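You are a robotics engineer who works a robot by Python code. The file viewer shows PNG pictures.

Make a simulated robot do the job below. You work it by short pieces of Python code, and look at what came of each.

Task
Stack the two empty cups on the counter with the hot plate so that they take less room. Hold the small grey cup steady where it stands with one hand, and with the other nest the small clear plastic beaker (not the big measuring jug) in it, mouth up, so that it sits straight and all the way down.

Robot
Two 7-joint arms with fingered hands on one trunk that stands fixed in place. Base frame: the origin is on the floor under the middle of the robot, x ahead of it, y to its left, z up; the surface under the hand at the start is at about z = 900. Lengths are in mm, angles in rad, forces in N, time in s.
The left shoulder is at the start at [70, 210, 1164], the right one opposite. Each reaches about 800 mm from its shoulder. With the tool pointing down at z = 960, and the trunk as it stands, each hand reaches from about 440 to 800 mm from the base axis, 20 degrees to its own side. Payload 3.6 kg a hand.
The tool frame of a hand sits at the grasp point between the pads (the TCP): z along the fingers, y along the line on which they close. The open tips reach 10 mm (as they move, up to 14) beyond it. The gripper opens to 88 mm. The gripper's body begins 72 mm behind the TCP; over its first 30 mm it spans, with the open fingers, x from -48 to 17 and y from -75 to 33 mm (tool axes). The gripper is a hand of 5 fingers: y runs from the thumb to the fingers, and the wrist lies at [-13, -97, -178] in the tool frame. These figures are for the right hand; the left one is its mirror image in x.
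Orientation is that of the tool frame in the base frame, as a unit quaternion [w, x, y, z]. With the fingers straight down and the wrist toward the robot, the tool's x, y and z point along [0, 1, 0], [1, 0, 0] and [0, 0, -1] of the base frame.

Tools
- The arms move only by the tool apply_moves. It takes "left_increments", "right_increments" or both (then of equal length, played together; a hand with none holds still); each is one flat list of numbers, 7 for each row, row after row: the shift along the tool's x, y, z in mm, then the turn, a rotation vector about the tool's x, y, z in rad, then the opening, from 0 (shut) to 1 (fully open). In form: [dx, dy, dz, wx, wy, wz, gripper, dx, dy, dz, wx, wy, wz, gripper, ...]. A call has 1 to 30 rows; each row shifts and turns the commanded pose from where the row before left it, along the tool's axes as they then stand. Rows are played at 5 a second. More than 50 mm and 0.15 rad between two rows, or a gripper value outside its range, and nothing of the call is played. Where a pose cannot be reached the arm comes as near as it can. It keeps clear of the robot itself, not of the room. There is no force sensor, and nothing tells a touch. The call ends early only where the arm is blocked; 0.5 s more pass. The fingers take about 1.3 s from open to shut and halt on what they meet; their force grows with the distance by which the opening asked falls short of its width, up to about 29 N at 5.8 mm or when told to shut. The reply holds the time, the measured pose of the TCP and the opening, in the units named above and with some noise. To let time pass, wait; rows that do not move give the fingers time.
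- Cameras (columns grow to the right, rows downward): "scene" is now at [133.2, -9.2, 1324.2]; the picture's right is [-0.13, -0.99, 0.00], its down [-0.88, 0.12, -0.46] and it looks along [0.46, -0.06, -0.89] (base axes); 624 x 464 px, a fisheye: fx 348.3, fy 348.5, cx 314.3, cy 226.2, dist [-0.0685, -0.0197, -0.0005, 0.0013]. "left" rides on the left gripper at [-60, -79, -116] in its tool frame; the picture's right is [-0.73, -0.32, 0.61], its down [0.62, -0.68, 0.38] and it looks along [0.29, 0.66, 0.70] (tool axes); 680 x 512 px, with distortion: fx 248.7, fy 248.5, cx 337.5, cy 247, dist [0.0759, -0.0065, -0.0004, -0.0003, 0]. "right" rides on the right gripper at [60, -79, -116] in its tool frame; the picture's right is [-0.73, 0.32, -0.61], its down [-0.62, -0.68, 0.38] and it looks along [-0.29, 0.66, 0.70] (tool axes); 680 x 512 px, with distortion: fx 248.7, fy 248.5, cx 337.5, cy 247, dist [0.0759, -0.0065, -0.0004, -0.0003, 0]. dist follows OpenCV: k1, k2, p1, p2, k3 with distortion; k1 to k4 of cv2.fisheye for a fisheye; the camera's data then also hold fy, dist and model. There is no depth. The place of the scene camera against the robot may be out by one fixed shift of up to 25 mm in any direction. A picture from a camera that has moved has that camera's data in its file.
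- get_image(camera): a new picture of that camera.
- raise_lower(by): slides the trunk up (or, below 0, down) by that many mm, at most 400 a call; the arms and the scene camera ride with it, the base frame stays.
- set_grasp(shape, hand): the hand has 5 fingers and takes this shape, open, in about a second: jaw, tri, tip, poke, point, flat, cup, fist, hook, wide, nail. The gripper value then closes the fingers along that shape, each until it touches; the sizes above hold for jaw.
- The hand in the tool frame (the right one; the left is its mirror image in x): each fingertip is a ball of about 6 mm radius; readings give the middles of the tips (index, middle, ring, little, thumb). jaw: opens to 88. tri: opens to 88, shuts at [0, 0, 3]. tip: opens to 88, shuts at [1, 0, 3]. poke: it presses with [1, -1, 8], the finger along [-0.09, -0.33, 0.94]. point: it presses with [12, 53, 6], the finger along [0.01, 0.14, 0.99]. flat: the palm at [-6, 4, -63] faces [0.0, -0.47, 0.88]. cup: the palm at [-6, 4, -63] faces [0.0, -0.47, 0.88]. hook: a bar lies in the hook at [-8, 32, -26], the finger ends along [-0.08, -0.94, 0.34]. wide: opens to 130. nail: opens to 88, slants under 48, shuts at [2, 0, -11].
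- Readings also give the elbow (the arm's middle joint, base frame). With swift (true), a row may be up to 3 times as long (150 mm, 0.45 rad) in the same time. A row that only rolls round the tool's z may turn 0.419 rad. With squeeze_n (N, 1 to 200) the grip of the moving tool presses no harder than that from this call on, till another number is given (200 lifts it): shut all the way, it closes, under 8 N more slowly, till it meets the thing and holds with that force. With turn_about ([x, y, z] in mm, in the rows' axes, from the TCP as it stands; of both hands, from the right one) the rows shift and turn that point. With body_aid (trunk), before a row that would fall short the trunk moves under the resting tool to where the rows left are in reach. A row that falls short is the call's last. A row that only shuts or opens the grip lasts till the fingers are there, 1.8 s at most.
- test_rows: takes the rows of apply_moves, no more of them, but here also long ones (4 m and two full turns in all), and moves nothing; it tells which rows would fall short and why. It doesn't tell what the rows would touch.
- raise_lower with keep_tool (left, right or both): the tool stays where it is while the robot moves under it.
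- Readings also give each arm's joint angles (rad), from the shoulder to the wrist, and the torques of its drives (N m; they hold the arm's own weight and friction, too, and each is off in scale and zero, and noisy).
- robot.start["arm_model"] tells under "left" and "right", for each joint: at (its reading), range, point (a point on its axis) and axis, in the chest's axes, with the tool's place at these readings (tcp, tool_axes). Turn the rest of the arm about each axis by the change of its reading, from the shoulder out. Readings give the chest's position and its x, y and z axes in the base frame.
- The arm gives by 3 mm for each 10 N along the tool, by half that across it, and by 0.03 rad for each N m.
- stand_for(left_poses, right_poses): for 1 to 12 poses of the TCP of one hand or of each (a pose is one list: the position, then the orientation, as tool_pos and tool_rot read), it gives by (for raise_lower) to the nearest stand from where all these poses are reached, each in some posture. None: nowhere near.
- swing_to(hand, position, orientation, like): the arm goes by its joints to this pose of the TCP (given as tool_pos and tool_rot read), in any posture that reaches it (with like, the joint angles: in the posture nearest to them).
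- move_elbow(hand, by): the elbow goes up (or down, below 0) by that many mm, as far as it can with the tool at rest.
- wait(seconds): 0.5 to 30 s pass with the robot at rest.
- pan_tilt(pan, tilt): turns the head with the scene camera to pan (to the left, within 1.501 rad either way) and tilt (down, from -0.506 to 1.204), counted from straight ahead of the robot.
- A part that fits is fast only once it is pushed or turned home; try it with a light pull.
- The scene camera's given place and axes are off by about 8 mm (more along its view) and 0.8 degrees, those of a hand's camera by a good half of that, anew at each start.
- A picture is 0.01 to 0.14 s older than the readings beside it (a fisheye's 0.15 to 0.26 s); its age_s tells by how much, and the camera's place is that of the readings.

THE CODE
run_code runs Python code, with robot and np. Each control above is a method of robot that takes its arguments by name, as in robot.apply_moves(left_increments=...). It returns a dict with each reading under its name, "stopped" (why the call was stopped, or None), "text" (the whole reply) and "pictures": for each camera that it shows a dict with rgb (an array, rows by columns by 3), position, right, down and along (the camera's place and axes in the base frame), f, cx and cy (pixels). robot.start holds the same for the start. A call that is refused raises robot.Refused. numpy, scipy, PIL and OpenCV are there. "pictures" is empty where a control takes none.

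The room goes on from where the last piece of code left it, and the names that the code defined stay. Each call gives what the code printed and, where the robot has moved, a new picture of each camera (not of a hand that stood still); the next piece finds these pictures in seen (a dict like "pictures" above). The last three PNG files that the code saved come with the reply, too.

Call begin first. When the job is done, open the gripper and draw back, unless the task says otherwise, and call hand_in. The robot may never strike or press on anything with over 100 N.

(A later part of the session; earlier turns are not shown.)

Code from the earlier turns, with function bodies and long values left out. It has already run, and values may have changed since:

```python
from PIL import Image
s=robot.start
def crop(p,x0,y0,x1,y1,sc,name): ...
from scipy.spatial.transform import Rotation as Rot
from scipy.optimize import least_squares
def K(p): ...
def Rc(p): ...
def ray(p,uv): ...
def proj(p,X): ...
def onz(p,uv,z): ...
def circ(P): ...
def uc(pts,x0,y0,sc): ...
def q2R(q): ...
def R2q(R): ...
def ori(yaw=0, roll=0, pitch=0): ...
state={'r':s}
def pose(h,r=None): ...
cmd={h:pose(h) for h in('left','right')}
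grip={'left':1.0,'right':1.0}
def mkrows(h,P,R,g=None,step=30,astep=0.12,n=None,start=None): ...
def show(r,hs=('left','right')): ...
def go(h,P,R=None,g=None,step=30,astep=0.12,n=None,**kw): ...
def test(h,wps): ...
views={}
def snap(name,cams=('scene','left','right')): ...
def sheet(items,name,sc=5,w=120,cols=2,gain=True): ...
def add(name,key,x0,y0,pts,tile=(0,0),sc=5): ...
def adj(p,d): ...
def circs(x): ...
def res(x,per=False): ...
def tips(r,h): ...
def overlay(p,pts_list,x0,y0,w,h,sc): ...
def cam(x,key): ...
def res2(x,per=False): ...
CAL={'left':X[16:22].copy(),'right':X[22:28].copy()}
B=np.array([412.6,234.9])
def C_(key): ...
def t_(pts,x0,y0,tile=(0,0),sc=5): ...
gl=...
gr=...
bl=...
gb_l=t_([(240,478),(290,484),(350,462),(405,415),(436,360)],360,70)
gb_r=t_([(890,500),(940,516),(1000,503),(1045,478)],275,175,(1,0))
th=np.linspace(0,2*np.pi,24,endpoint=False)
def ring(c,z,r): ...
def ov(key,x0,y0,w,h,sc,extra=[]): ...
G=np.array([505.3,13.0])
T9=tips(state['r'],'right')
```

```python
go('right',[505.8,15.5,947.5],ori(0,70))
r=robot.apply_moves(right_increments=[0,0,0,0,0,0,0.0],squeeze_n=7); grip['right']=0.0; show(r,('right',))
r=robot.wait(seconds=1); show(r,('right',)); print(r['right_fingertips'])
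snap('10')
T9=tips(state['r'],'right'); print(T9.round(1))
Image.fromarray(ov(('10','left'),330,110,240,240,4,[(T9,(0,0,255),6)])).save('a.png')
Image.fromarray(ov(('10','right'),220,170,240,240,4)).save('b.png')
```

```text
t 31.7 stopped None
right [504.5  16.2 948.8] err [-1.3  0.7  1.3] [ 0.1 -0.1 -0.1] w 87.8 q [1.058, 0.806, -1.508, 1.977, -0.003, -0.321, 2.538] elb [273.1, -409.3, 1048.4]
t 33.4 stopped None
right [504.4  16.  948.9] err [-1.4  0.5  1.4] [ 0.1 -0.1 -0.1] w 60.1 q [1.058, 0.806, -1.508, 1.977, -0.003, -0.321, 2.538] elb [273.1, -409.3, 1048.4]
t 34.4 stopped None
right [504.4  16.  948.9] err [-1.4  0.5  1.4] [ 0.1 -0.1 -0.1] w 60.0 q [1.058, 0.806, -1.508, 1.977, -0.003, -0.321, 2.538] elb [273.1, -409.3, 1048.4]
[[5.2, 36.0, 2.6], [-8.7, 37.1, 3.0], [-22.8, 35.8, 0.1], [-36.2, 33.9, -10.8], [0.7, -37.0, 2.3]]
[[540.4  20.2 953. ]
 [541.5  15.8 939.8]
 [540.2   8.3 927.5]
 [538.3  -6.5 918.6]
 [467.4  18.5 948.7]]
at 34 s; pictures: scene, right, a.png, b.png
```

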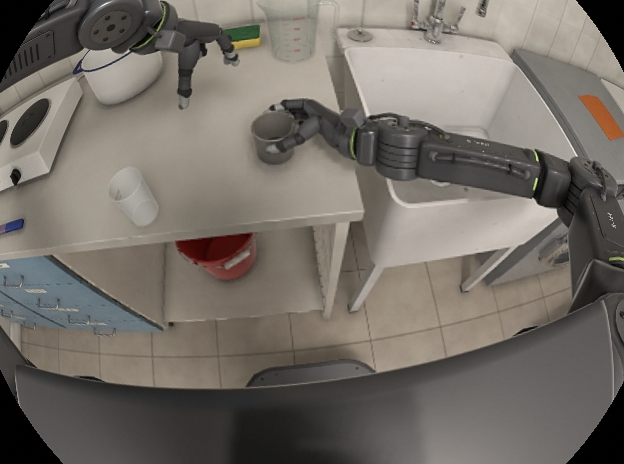

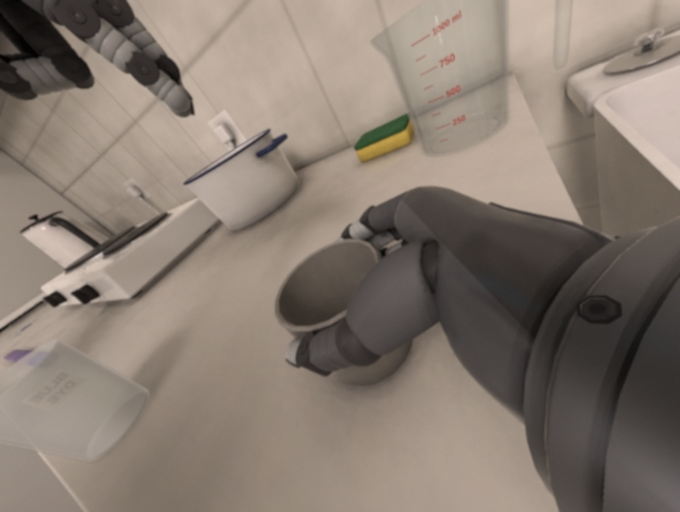

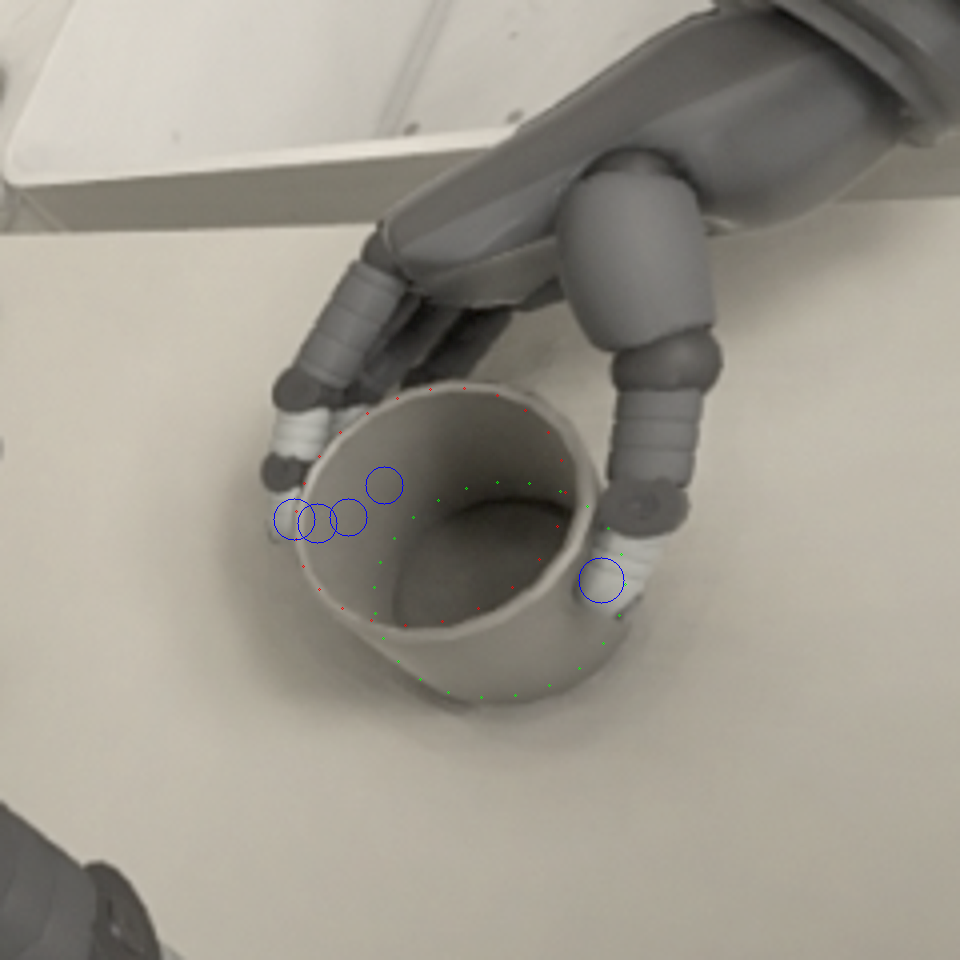

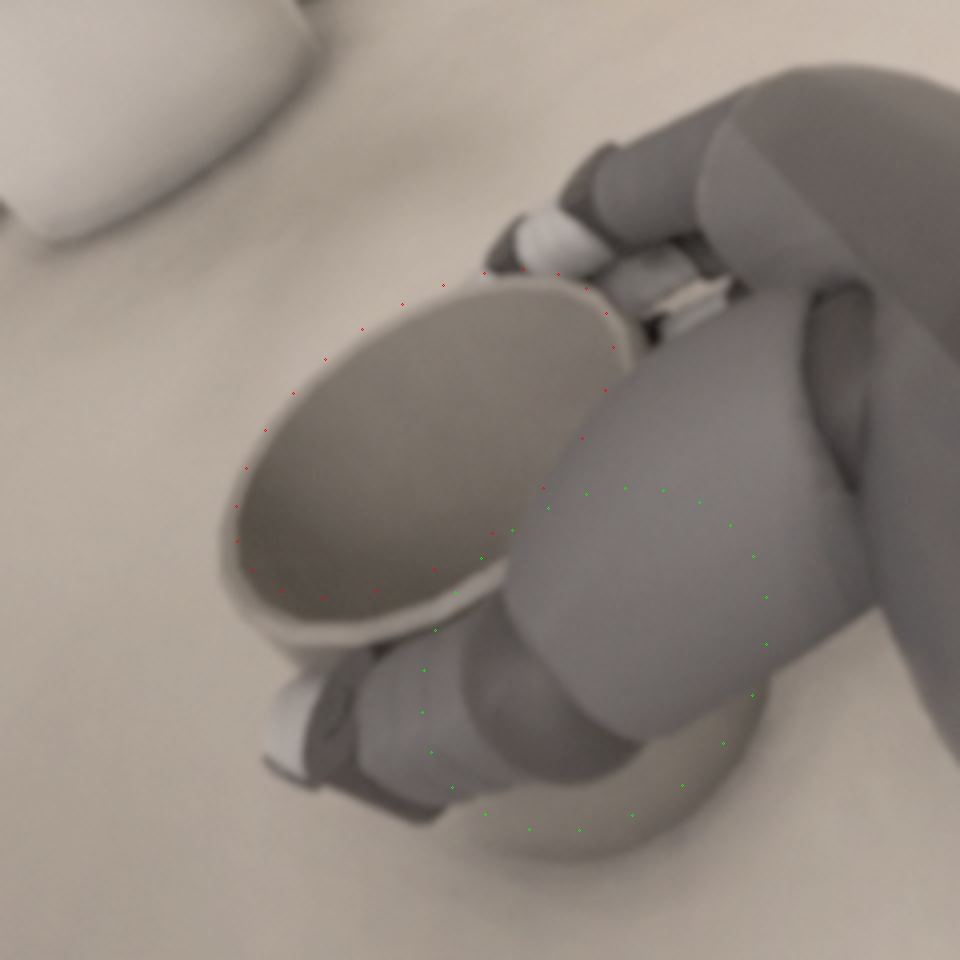

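```python
Y=-80
r=test('left',[([412.6,234.5,1060],ori(Y)),([412.6,234.5,980],ori(Y)),([412.6,234.5,1075],ori(Y)),([503,14,1075],ori(Y)),([503,14,980],ori(Y))])
if r['text'].startswith('every row'):
    go('left',[412.6,234.5,1070],ori(Y))
    go('left',[412.6,234.5,1015],ori(Y),step=15)
    snap('11')
    def ovb(key,x0,y0,w,h,sc,extra=[]):
        p=C_(key); return overlay(p,[(p,ring(B,987.8,28.8),(255,0,0),0),(p,ring(B,906,23.6),(0,255,0),0)]+[(p,e,c,rr) for e,c,rr in extra],x0,y0,w,h,sc)
    Image.fromarray(ovb(('11','left'),280,190,220,220,5)).save('a.png')
```

```text
left hand would fall short: row 12, 13, 14, 15 (row 12: joint 1, 2 at its end (1 is at the shoulder); short by 8.0 mm and 0.0 rad; another posture of the arm reaches the last pose; with body_aid the robot looks for a place from which the rows are in reach)
left fingertips at the last pose, as now bent (base frame): [[505.0, -36.0, 979.0], [519.0, -34.0, 978.0], [523.0, 23.0, 1027.0], [532.0, 26.0, 1033.0], [495.0, 63.0, 980.0]]
at 34 s; pictures: scene
```

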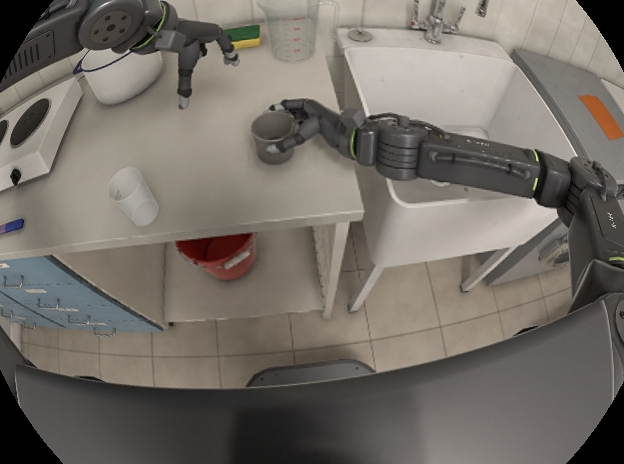

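```python
def test(h,wps,n=3):
    rows=[];st=cmd[h]
    for P,R in wps:
        rows+=mkrows(h,P,R,n=n,start=st); st=(np.array(P,float),R)
    r=robot.test_rows(**{h+'_increments':rows}); print(r['text'].split('\n')[0]); return r
for Y in (-20,-35,-50,-60,-70):
    print(Y); r=test('left',[([412.6,234.5,1060],ori(Y)),([412.6,234.5,980],ori(Y)),([412.6,234.5,1065],ori(Y)),([503,14,1065],ori(Y)),([503,14,980],ori(Y))])
```

```text
-20
left hand would fall short: row 12, 13, 14, 15 (row 12: joint 1, 2 at its end (1 is at the shoulder); short by 20.0 mm and 0.0 rad; another posture of the arm reaches the last pose; with body_aid the robot looks for a place from which the rows are in reach)
-35
left hand would fall short: row 12, 13, 14, 15 (row 12: joint 1, 2 at its end (1 is at the shoulder); short by 4.0 mm and 0.0 rad; another posture of the arm reaches the last pose; with body_aid the robot looks for a place from which the rows are in reach)
-50
left hand would fall short: row 14, 15 (row 14: joint 1, 2 at its end (1 is at the shoulder); short by 20.0 mm and 0.0 rad; another posture of the arm reaches the last pose; with body_aid the robot looks for a place from which the rows are in reach)
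-60
left hand would fall short: row 14, 15 (row 14: joint 1, 2 at its end (1 is at the shoulder); short by 20.0 mm and 0.0 rad; another posture of the arm reaches the last pose; with body_aid the robot looks for a place from which the rows are in reach)
-70
left hand would fall short: row 13, 14, 15 (row 13: joint 1, 2 at its end (1 is at the shoulder); short by 10.0 mm and 0.0 rad; another posture of the arm reaches the last pose; with body_aid the robot looks for a place from which the rows are in reach)
at 34 s; pictures: scene
```

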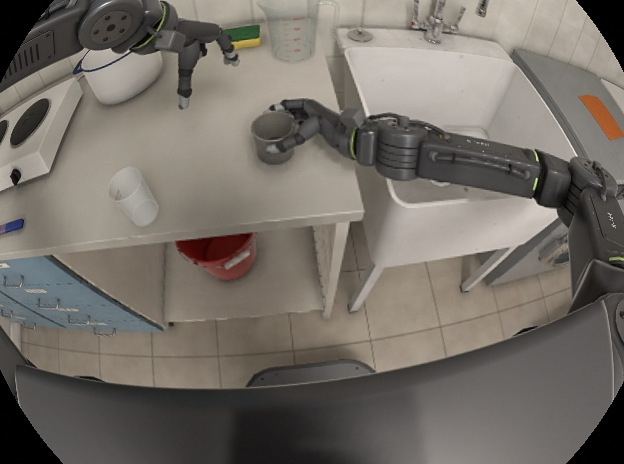

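```python
AM=s['arm_model']
def fk(h,q):
    m=AM[h]; R=np.eye(3); t=np.zeros(3); pts=[]
    for i in range(7):
        a=np.array(m['axis'][i]); a/=np.linalg.norm(a); p=np.array(m['point'][i])
        pts.append(R@p+t)
        Ri=Rot.from_rotvec(a*(q[i]-m['at'][i])).as_matrix()
        t=R@(p-Ri@p)+t; R=R@Ri
    ch=np.array(state['r']['chest position']); CA=np.array(state['r']['chest axes']).T
    return ch+CA@(R@np.array(m['tcp'])+t), Rot.from_matrix(CA@R@np.array(m['tool_axes']).T), ch+np.array(pts)@CA.T
def ik(h,P,R,q0,w=3):
    rg=np.array(AM[h]['range'])
    def f(q):
        p,Rr,_=fk(h,q); return np.r_[p-P,200*(Rr*R.inv()).as_rotvec(),w*(q-q0)]
    so=least_squares(f,np.clip(q0,rg[:,0]+.02,rg[:,1]-.02),bounds=(rg[:,0]+.01,rg[:,1]-.01)); return so.x,np.abs(so.fun[:6]).max()
q=np.array(state['r']['left_joint angles']); print(fk('left',q)[0],state['r']['left_tool_pos'])
qa=np.array([-0.555,1.778,0.761,2.323,1.634,-0.976,0.333])
Pw=np.array([430,280,1150.])
q1,e=ik('left',Pw,ori(-60),qa); print(q1.round(2),e,fk('left',q1)[2][3])
q2,e=ik('left',Pw,ori(-60),np.array([2.2,1.35,-2.1,2.2,1.7,-1.0,0.0])); print(q2.round(2),e,fk('left',q2)[2][3])
for u in np.linspace(0,1,9):
    p,R,pts=fk('left',q1+(q2-q1)*u); print(p.round(0),pts[3].round(0),pts[5].round(0))
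qq=q2
for Y in(-60,-80):
  qq=q2
  for P in ([412,234,1060],[412,234,980],[503,14,1065],[503,14,980]):
    qq,e=ik('left',np.array(P,float),ori(Y),qq); print(Y,P,qq.round(2),round(e,2),fk('left',qq)[2][3].round(0))
```

```text
[ 497.65479071   88.52411722 1072.17968376] [502.0, 90.5, 1069.1]
[-0.59  1.84  0.97  1.9   2.21 -1.25 -0.49] 0.07497339118724518 [ 142.66997098  498.26678347 1244.77523753]
[ 2.33  1.33 -1.91  1.9   2.15 -1.31 -0.44] 0.044458304252956 [ 150.12407764  500.47318351 1227.93797264]
[ 430.  280. 1150.] [ 143.  498. 1245.] [ 392.  370. 1328.]
[ 420.  318. 1152.] [ 111.  506. 1238.] [ 371.  407. 1328.]
[ 412.  341. 1148.] [  91.  512. 1220.] [ 356.  435. 1318.]
[ 409.  347. 1139.] [  85.  516. 1198.] [ 351.  451. 1303.]
[ 412.  337. 1132.] [  93.  516. 1180.] [ 357.  451. 1290.]
[ 419.  318. 1129.] [ 111.  515. 1172.] [ 370.  437. 1286.]
[ 425.  296. 1132.] [ 132.  511. 1178.] [ 384.  414. 1292.]
[ 429.  281. 1139.] [ 147.  506. 1198.] [ 392.  389. 1307.]
[ 430.  280. 1150.] [ 150.  500. 1228.] [ 392.  370. 1328.]
-60 [412, 234, 1060] [ 2.2   1.37 -2.01  2.16  1.96 -1.04 -0.32] 0.02 [ 147.  505. 1206.]
-60 [412, 234, 980] [ 2.06  1.39 -2.12  2.19  1.81 -0.84 -0.36] 0.01 [ 148.  507. 1189.]
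-60 [503, 14, 1065] [ 2.06  0.57 -1.95  1.81  1.88 -0.75  0.11] 0.04 [ 316.  353. 1284.]
-60 [503, 14, 980] [ 1.94  0.55 -2.06  1.84  1.68 -0.58  0.21] 0.03 [ 332.  347. 1252.]
-80 [412, 234, 1060] [ 2.13  1.3  -1.97  2.03  2.2  -1.15 -0.77] 0.02 [ 168.  498. 1214.]
-80 [412, 234, 980] [ 1.99  1.31 -2.07  2.06  2.1  -0.97 -0.86] 0.01 [ 171.  499. 1195.]
-80 [503, 14, 1065] [ 2.    0.55 -1.91  1.66  2.22 -0.85 -0.5 ] 0.03 [ 325.  346. 1271.]
-80 [503, 14, 980] [ 1.87  0.54 -2.    1.7   2.12 -0.68 -0.51] 0.01 [ 338.  344. 1236.]
at 34 s; pictures: none, as the robot has not moved
```

```python
go('left',[480,130,1120],ori(-40))
go('left',Pw,ori(-60))
r=robot.swing_to(hand='left',position=[float(v) for v in Pw],orientation=R2q(ori(-60)),like=[float(v) for v in q2]); show(r)
Y=-75
r=test('left',[([412.6,234.5,1060],ori(Y)),([412.6,234.5,980],ori(Y)),([412.6,234.5,1065],ori(Y)),([503,14,1065],ori(Y)),([503,14,980],ori(Y))])
```

```text
t 36.0 stopped None
left [ 480.3  129.4 1121.3] err [ 0.3 -0.6  1.3] [0.  0.  0.3] w 86.0 q [-0.728, 2.276, 1.0, 2.023, 1.855, -0.85, 0.375] elb [228.0, 430.9, 1315.7]
t 37.7 stopped None
left [ 428.4  279.8 1151.6] err [-1.6 -0.2  1.6] [-0.4 -0.3 -0.1] w 86.0 q [-0.644, 1.827, 1.052, 1.913, 2.192, -1.267, -0.463] elb [143.1, 499.9, 1237.4]
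t 42.1 stopped None
left [ 429.3  281.2 1150.6] err [-0.7  1.2  0.6] [-0.1 -0.  -0.1] w 86.0 q [2.327, 1.326, -1.885, 1.902, 2.155, -1.319, -0.435] elb [147.1, 501.6, 1221.3]
right [504.2  16.9 948. ] err [-1.6  1.4  0.5] [-0.  -0.2 -0.1] w 61.9 q [1.084, 0.808, -1.529, 1.981, -0.014, -0.325, 2.566] elb [278.8, -410.9, 1054.3]
every row is in reach
at 42 s; pictures: scene, left
```

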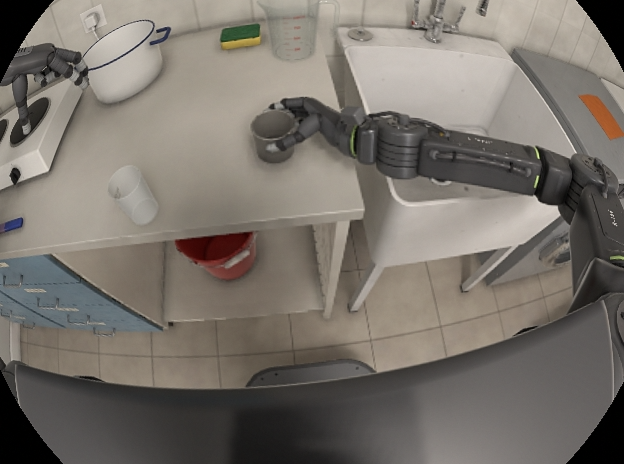

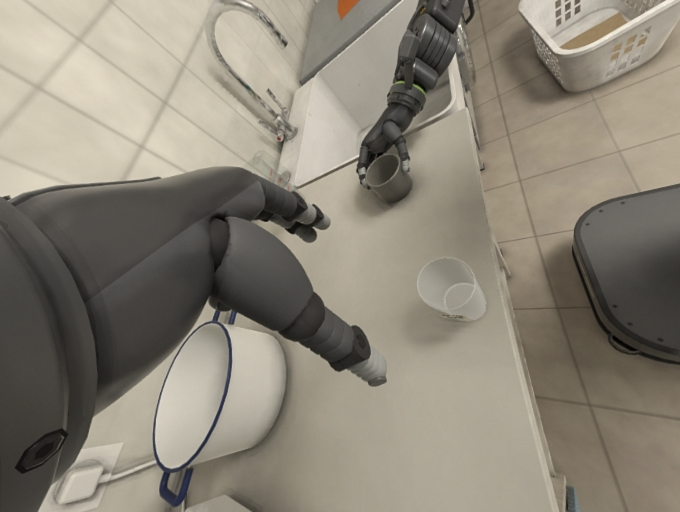

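```python
go('left',[412.6,234.5,1070],ori(Y))
go('left',[412.6,234.5,1015],ori(Y),step=15)
snap('11')
def ovb(key,x0,y0,w,h,sc,extra=[]):
    p=C_(key); return overlay(p,[(p,ring(B,987.8,28.8),(255,0,0),0),(p,ring(B,906,23.6),(0,255,0),0)]+[(p,e,c,rr) for e,c,rr in extra],x0,y0,w,h,sc)
Image.fromarray(ovb(('11','left'),280,190,220,220,5)).save('a.png')
```

```text
t 43.7 stopped None
left [ 412.4  234.6 1068.5] err [-0.2  0.1 -1.5] [0.1 0.2 0.3] w 86.0 q [2.15, 1.323, -1.943, 2.063, 2.154, -1.143, -0.642] elb [160.8, 499.5, 1211.7]
t 44.9 stopped None
left [ 414.3  233.2 1014.5] err [ 1.7 -1.3 -0.5] [0.1 0.2 0.3] w 86.0 q [2.028, 1.34, -1.983, 2.094, 2.068, -1.023, -0.689] elb [161.0, 503.7, 1199.5]
at 45 s; pictures: scene, left, a.png
```

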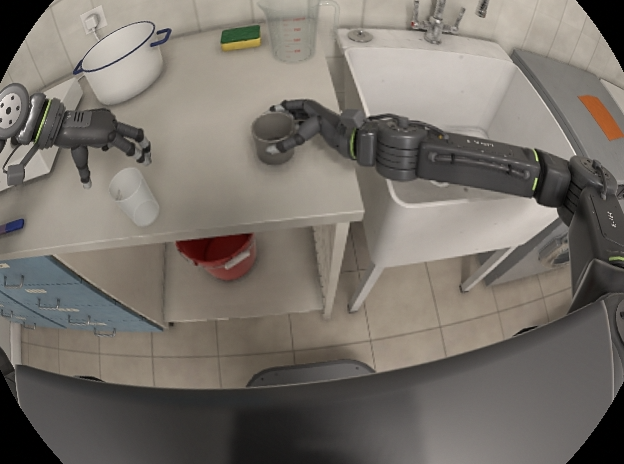

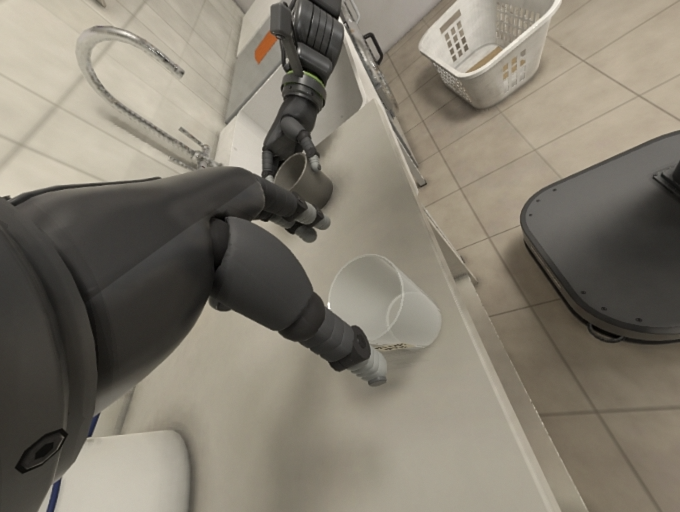

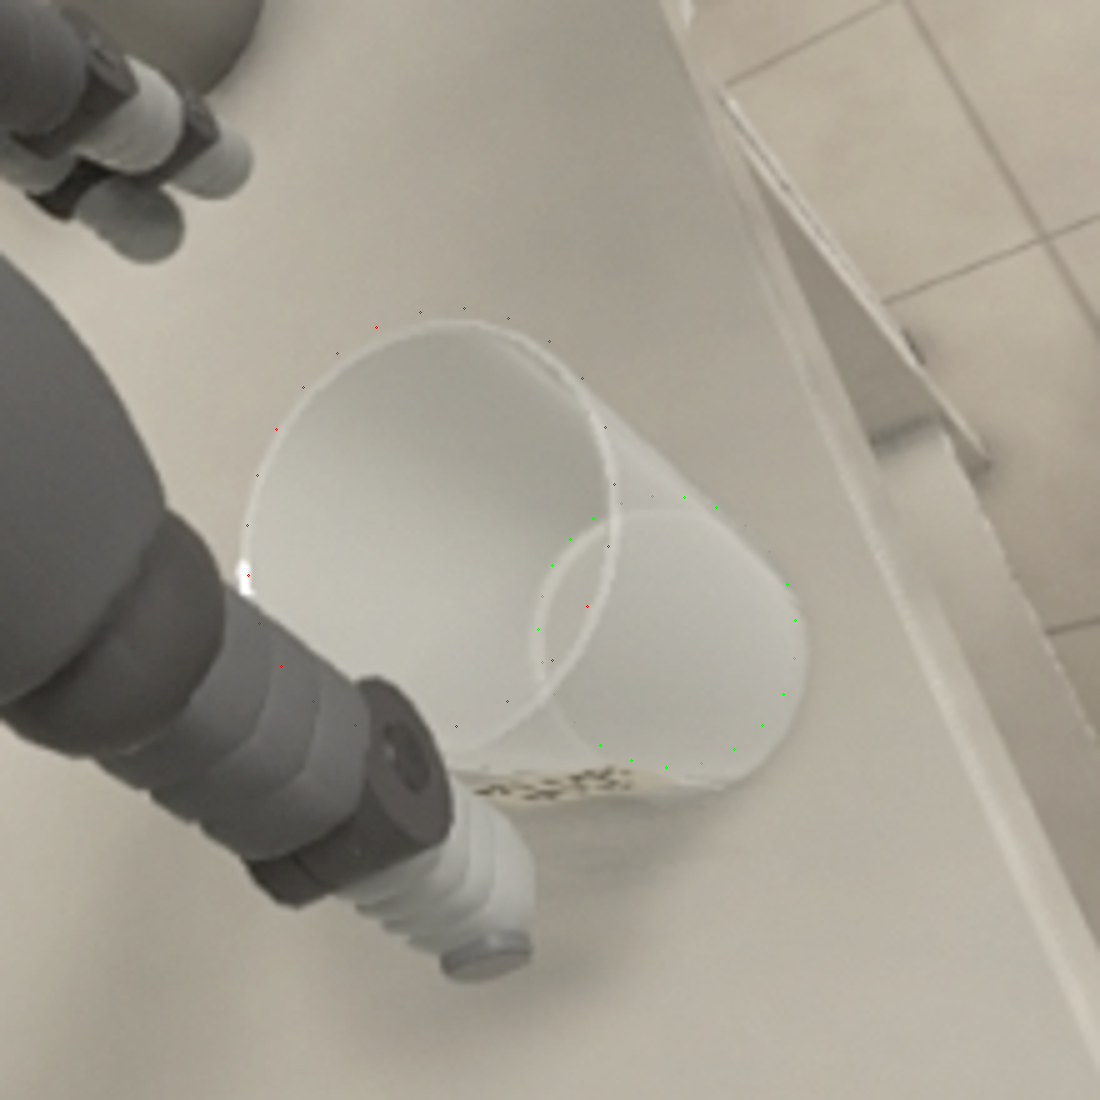

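```python
b11=uc([(243,570),(255,485),(295,408),(365,346),(450,322),(525,340),(585,398),(613,480),(612,560),(585,640),(540,700),(470,748)],280,190,5)
for z in (984,986,988): print(z,circ(onz(C_(('11','left')),b11,z)))
go('left',[411.5,237,995],ori(Y),step=8)
r=robot.wait(seconds=0.5); show(r,('left',))
snap('12')
Image.fromarray(ovb(('12','left'),260,180,220,220,5)).save('a.png')
```

```text
984 (array([415.5, 235.6]), np.float64(30.0), np.float64(0.1))
986 (array([414.4, 236.5]), np.float64(29.5), np.float64(0.1))
988 (array([413.3, 237.4]), np.float64(29.1), np.float64(0.1))
t 46.2 stopped None
left [412.5 236.4 994.4] err [ 1.  -0.6 -0.6] [0.1 0.2 0.4] w 86.0 q [1.983, 1.351, -1.998, 2.098, 2.04, -0.983, -0.714] elb [157.1, 503.3, 1188.6]
t 46.7 stopped None
left [412.5 236.3 994.4] err [ 1.  -0.7 -0.6] [0.1 0.2 0.3] w 86.0 q [1.983, 1.351, -1.998, 2.098, 2.04, -0.983, -0.714] elb [157.1, 503.3, 1188.6]
at 47 s; pictures: scene, left, a.png
```

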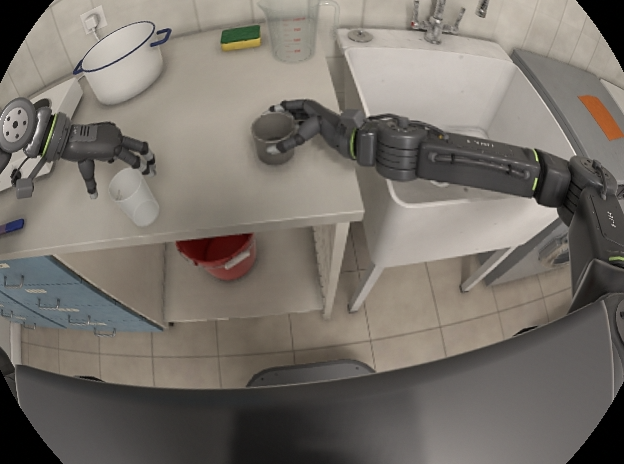

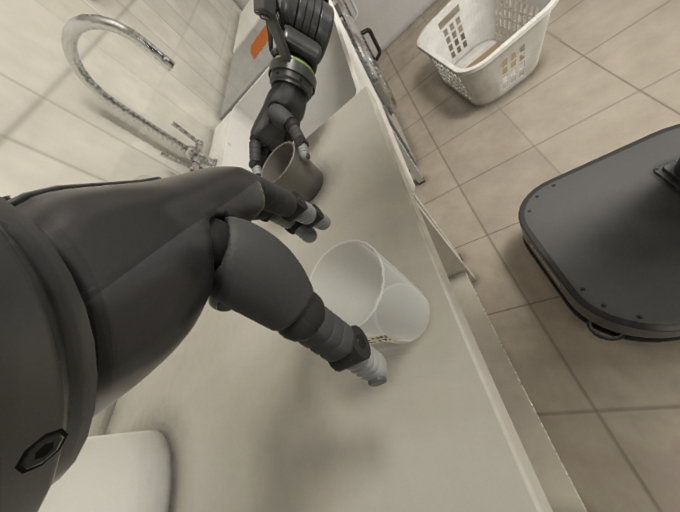

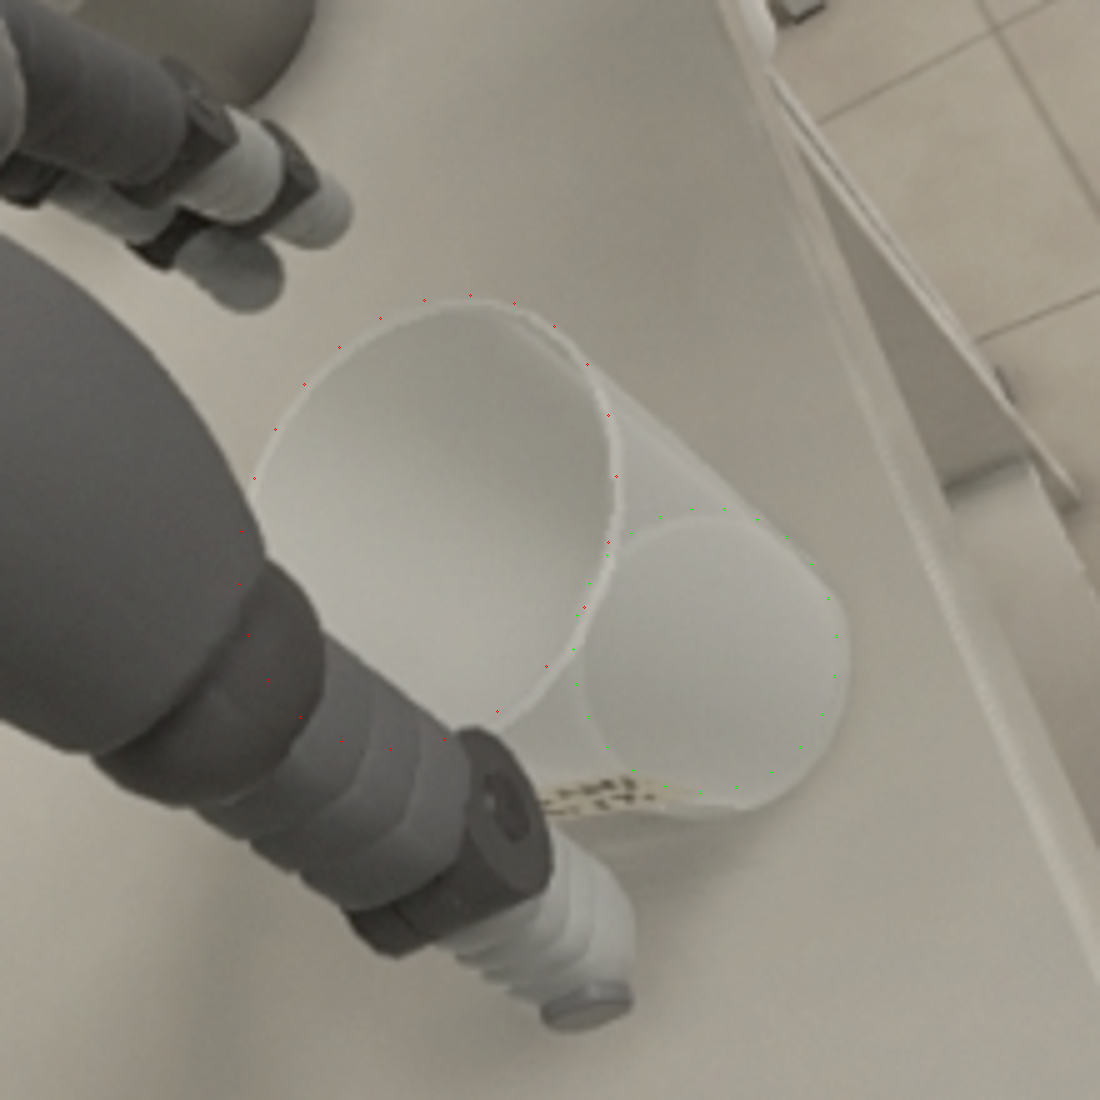

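```python
B=np.array([412.7,236.0])
go('left',[411.7,236.6,979.5],ori(Y),step=6)
r=robot.apply_moves(left_increments=[0,0,0,0,0,0,0.0],squeeze_n=7); grip['left']=0.0; show(r)
r=robot.wait(seconds=0.7); show(r); print(r['left_fingertips'])
snap('13')
Image.fromarray(ovb(('13','left'),250,170,220,220,5)).save('a.png')
crop(views['13','scene'],60,120,200,250,7,'b.png')
crop(views['13','right'],0,280,200,480,5,'c.png')
```

```text
t 47.7 stopped None
left [412.8 236.8 980.3] err [1.1 0.2 0.8] [0.1 0.2 0.3] w 86.0 q [1.946, 1.351, -2.011, 2.098, 2.019, -0.948, -0.731] elb [157.2, 504.9, 1185.8]
t 49.6 stopped None
left [412.6 236.6 980. ] err [0.9 0.  0.5] [0.1 0.2 0.4] w 52.7 q [1.946, 1.351, -2.012, 2.098, 2.018, -0.948, -0.731] elb [157.2, 504.9, 1185.8]
right [504.2  17.  948. ] err [-1.6  1.5  0.5] [-0.  -0.2 -0.1] w 61.2 q [1.066, 0.805, -1.522, 1.974, -0.03, -0.319, 2.567] elb [274.5, -414.9, 1055.7]
t 50.3 stopped None
left [412.7 236.6 980. ] err [1.  0.  0.5] [0.1 0.2 0.3] w 51.7 q [1.946, 1.349, -2.012, 2.098, 2.019, -0.946, -0.731] elb [157.2, 504.9, 1185.8]
right [504.1  17.  948. ] err [-1.7  1.5  0.5] [-0.  -0.2 -0.1] w 61.1 q [1.066, 0.805, -1.522, 1.974, -0.028, -0.319, 2.567] elb [274.5, -414.9, 1055.7]
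[[-7.2, 31.1, 4.2], [6.6, 32.6, 3.1], [20.8, -6.2, -52.9], [29.9, -6.3, -57.8], [0.5, -34.6, 2.2]]
at 50 s; pictures: scene, left, a.png, b.png, c.png
```

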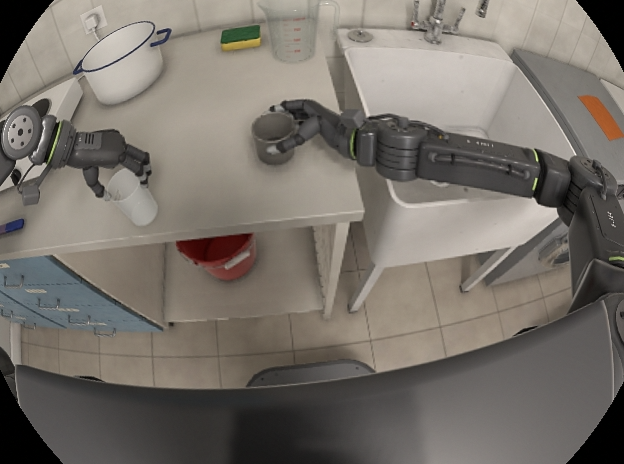

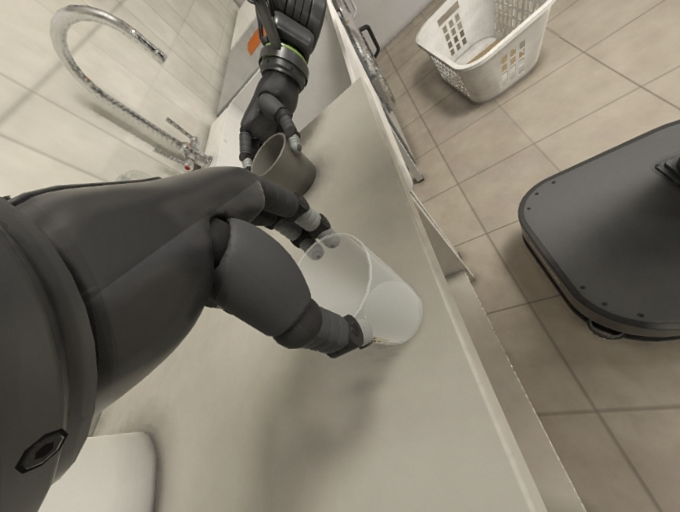

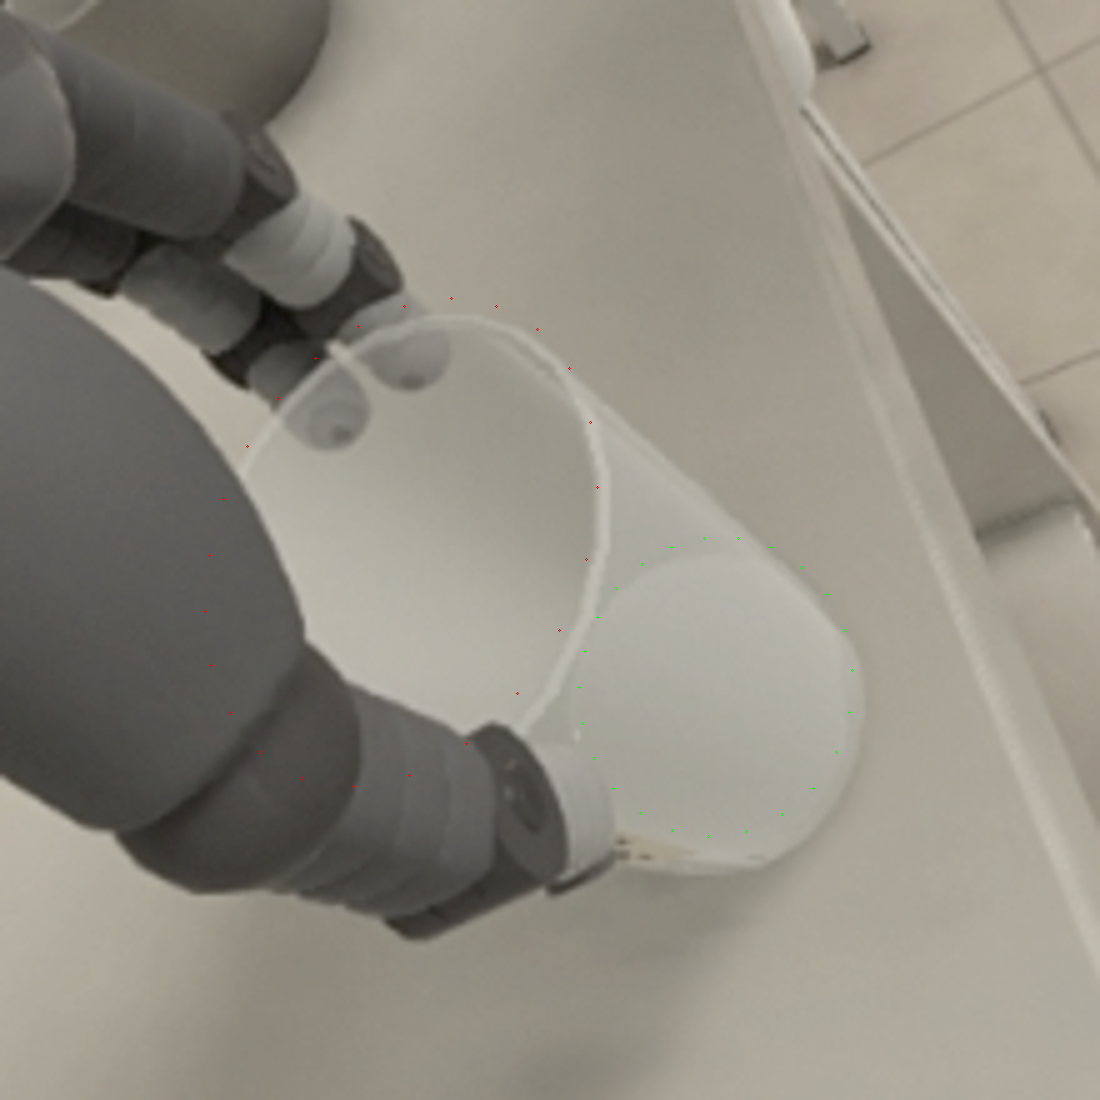

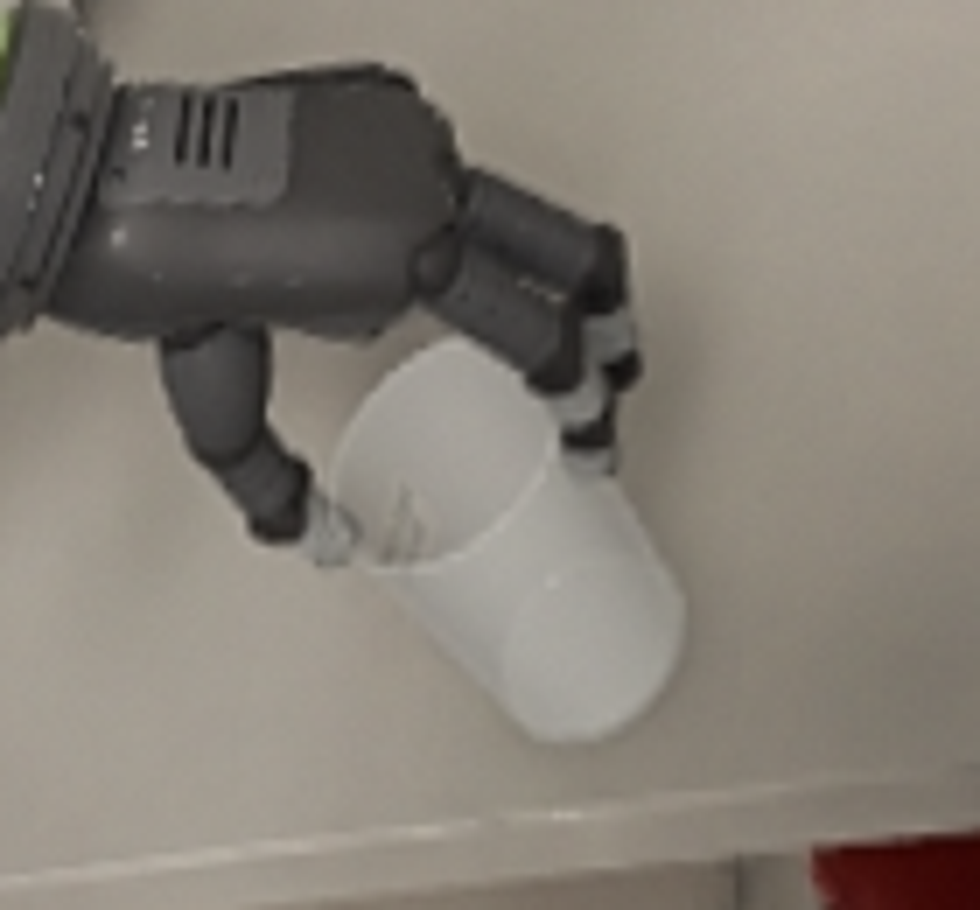

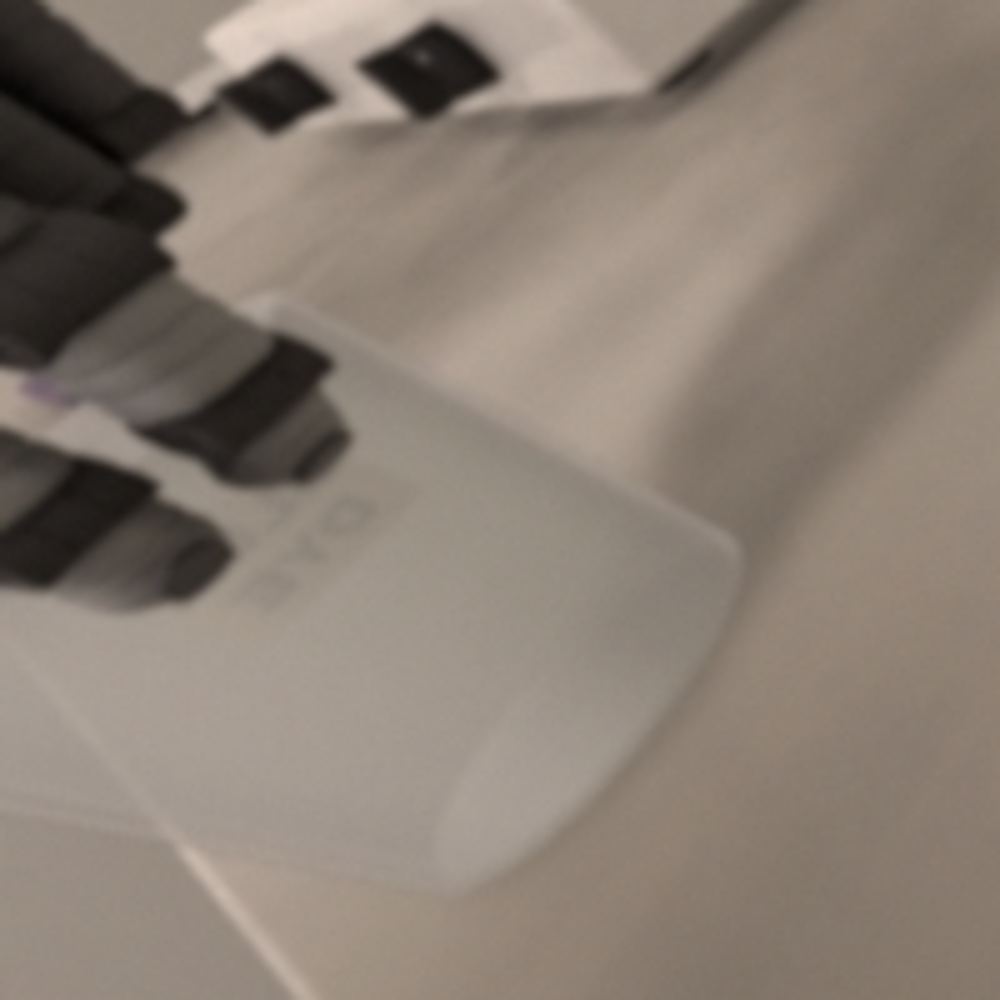

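```python
r=go('left',[411.7,236.6,1000],ori(Y),step=5)
if r['left_gripper_width']>47:
    go('left',[411.7,236.6,1062],ori(Y),step=12)
r=robot.wait(seconds=0.5); show(r); print(r['left_fingertips'])
snap('14')
crop(views['14','left'],250,170,470,390,5,'a.png')
crop(views['13','left'],250,170,470,390,5,'b.png')
```

```text
t 51.8 stopped None
left [411.9 237.4 999.1] err [ 0.2  0.8 -0.9] [0.1 0.2 0.4] w 51.7 q [2.096, 1.34, -2.093, 2.098, 2.073, -0.986, -0.717] elb [159.0, 503.2, 1197.6]
t 53.4 stopped None
left [ 411.   236.8 1060.5] err [-0.7  0.2 -1.5] [0.1 0.2 0.4] w 51.7 q [2.176, 1.328, -1.981, 2.065, 2.155, -1.134, -0.656] elb [159.1, 504.9, 1208.6]
t 53.9 stopped None
left [ 411.1  236.8 1060.4] err [-0.6  0.2 -1.6] [0.1 0.2 0.3] w 51.7 q [2.176, 1.328, -1.981, 2.063, 2.155, -1.134, -0.656] elb [159.1, 504.9, 1208.6]
right [504.2  16.9 947.9] err [-1.6  1.4  0.4] [-0.  -0.2 -0.1] w 61.0 q [1.086, 0.808, -1.531, 1.983, -0.012, -0.326, 2.566] elb [277.8, -409.7, 1055.1]
[[-7.2, 31.1, 4.2], [6.6, 32.6, 3.1], [21.1, -5.8, -54.0], [31.0, -4.9, -58.1], [0.5, -34.6, 2.2]]
at 54 s; pictures: scene, left, a.png, b.png
```

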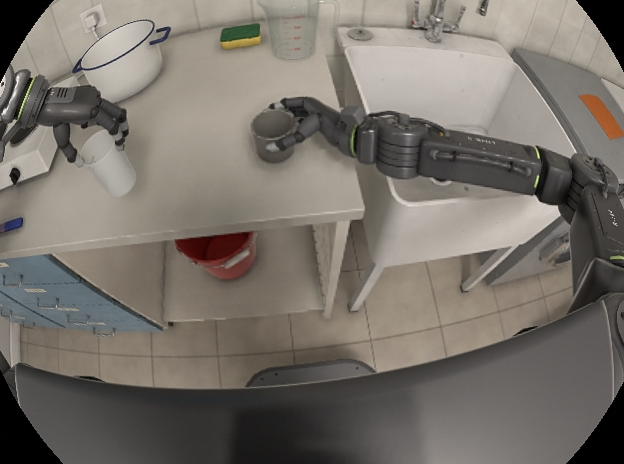

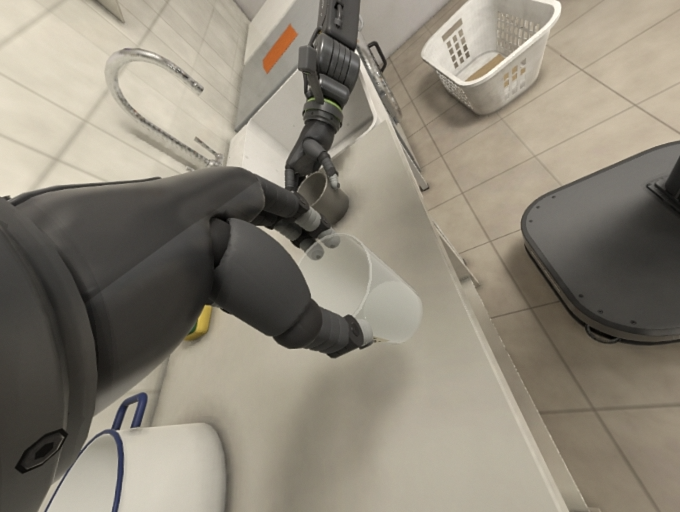

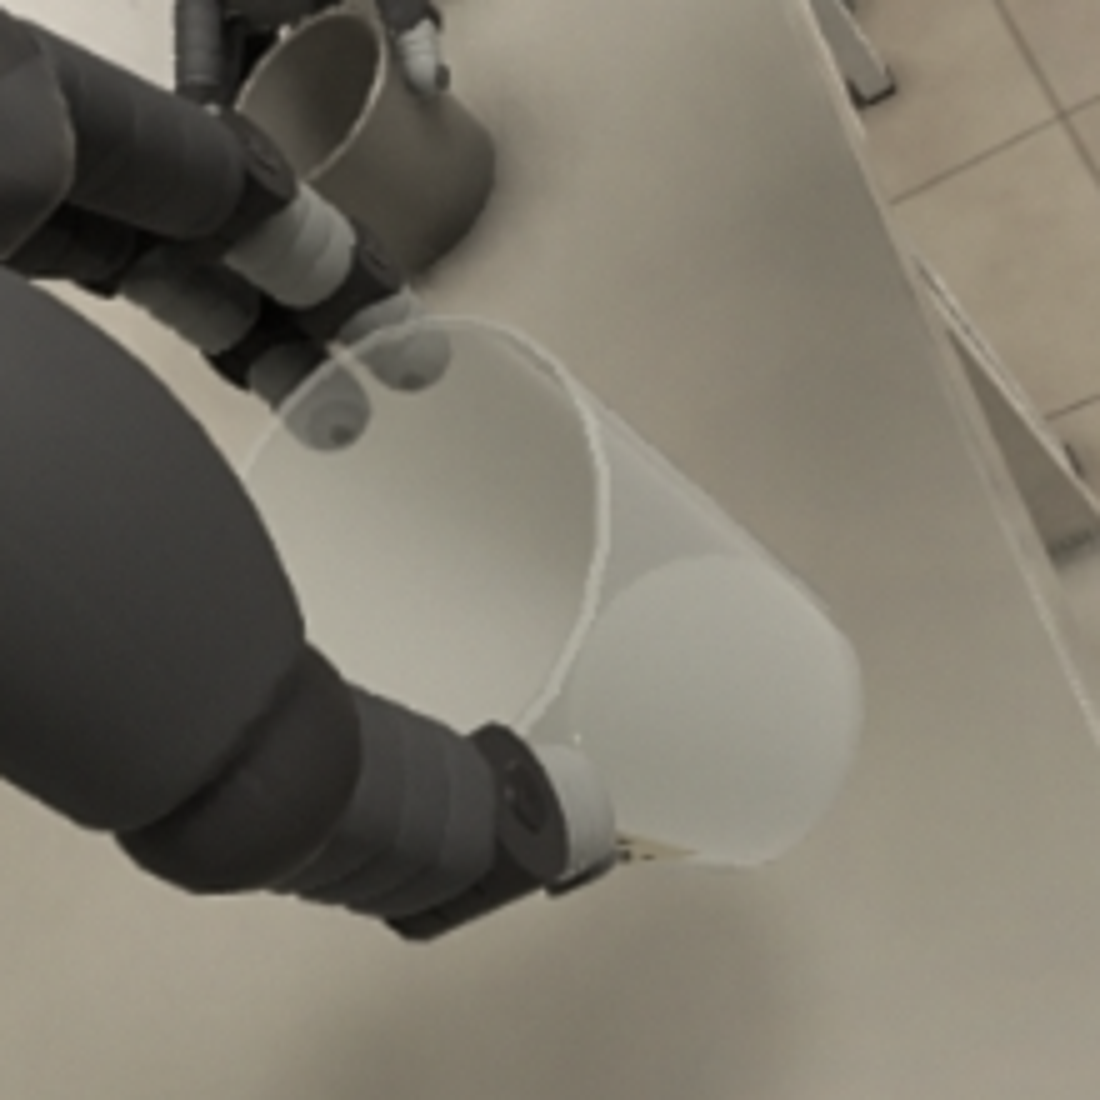

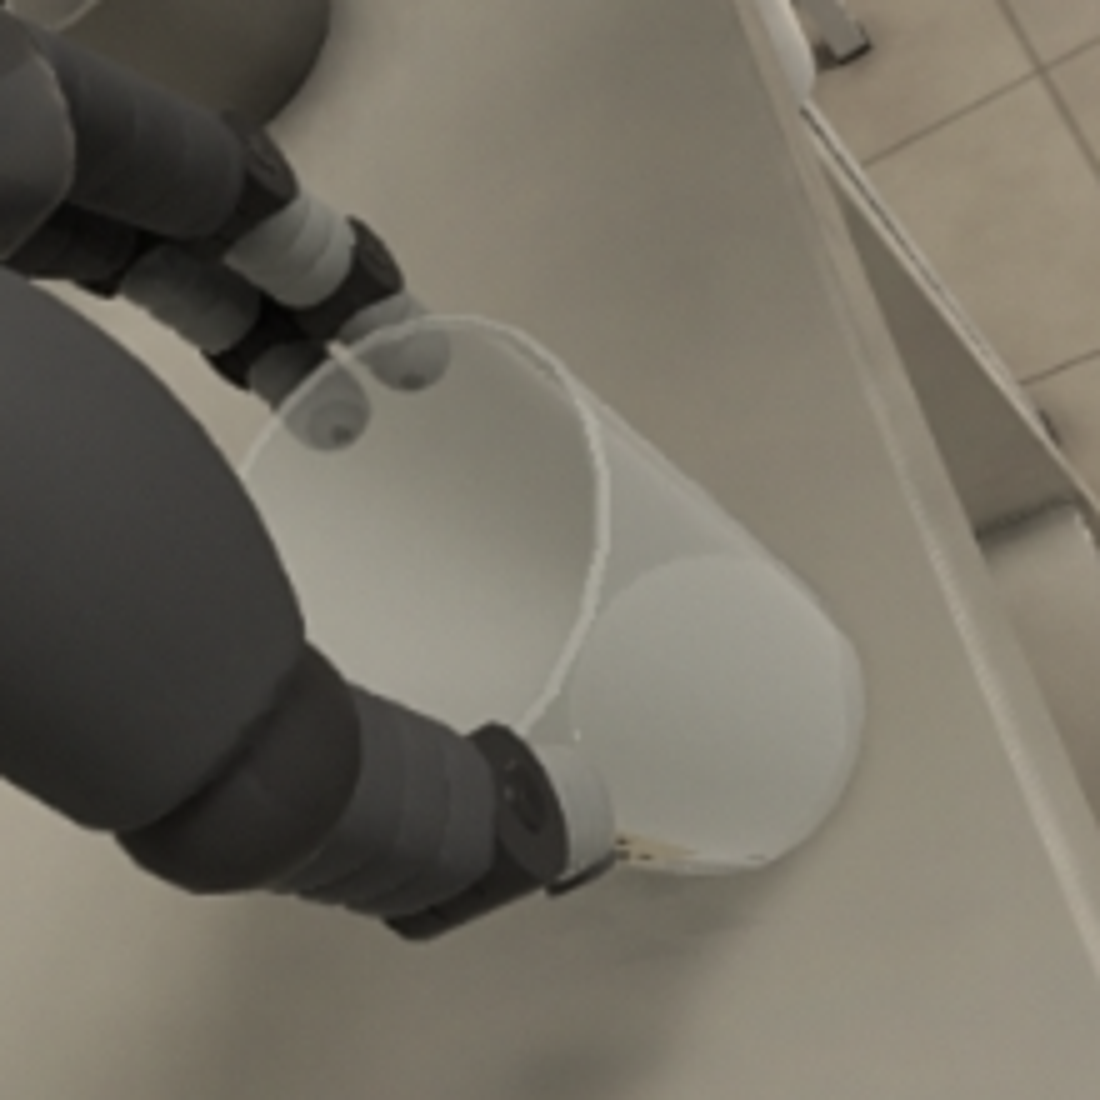

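```python
go('left',[502,70,1062],ori(Y),step=20)
go('left',[502.5,13,1058],ori(Y),step=10)
r=robot.wait(seconds=0.5); show(r)
snap('15')
crop(views['15','left'],280,200,500,420,5,'a.png')
crop(views['15','right'],160,130,400,370,4,'b.png')
crop(views['15','scene'],210,50,340,180,8,'c.png')
```

```text
t 56.5 stopped None
left [ 501.3   69.2 1062.2] err [-0.7 -0.8  0.2] [0.1 0.2 0.3] w 51.7 q [2.051, 0.707, -1.957, 1.759, 2.187, -0.853, -0.461] elb [296.2, 387.7, 1267.0]
t 58.3 stopped None
left [ 501.3   13.1 1058.2] err [-1.2  0.1  0.2] [0.1 0.2 0.3] w 51.7 q [2.047, 0.548, -1.958, 1.717, 2.168, -0.782, -0.353] elb [319.3, 350.2, 1277.9]
t 58.8 stopped None
left [ 501.3   13.2 1058.2] err [-1.2  0.2  0.2] [0.1 0.2 0.3] w 51.7 q [2.047, 0.55, -1.958, 1.717, 2.168, -0.782, -0.353] elb [318.7, 347.9, 1275.8]
right [504.1  16.  948.1] err [-1.7  0.5  0.6] [ 0.1 -0.1 -0.1] w 59.3 q [1.089, 0.81, -1.531, 1.988, -0.01, -0.328, 2.566] elb [278.3, -412.5, 1051.0]
at 59 s; pictures: scene, left, a.png, b.png, c.png
```

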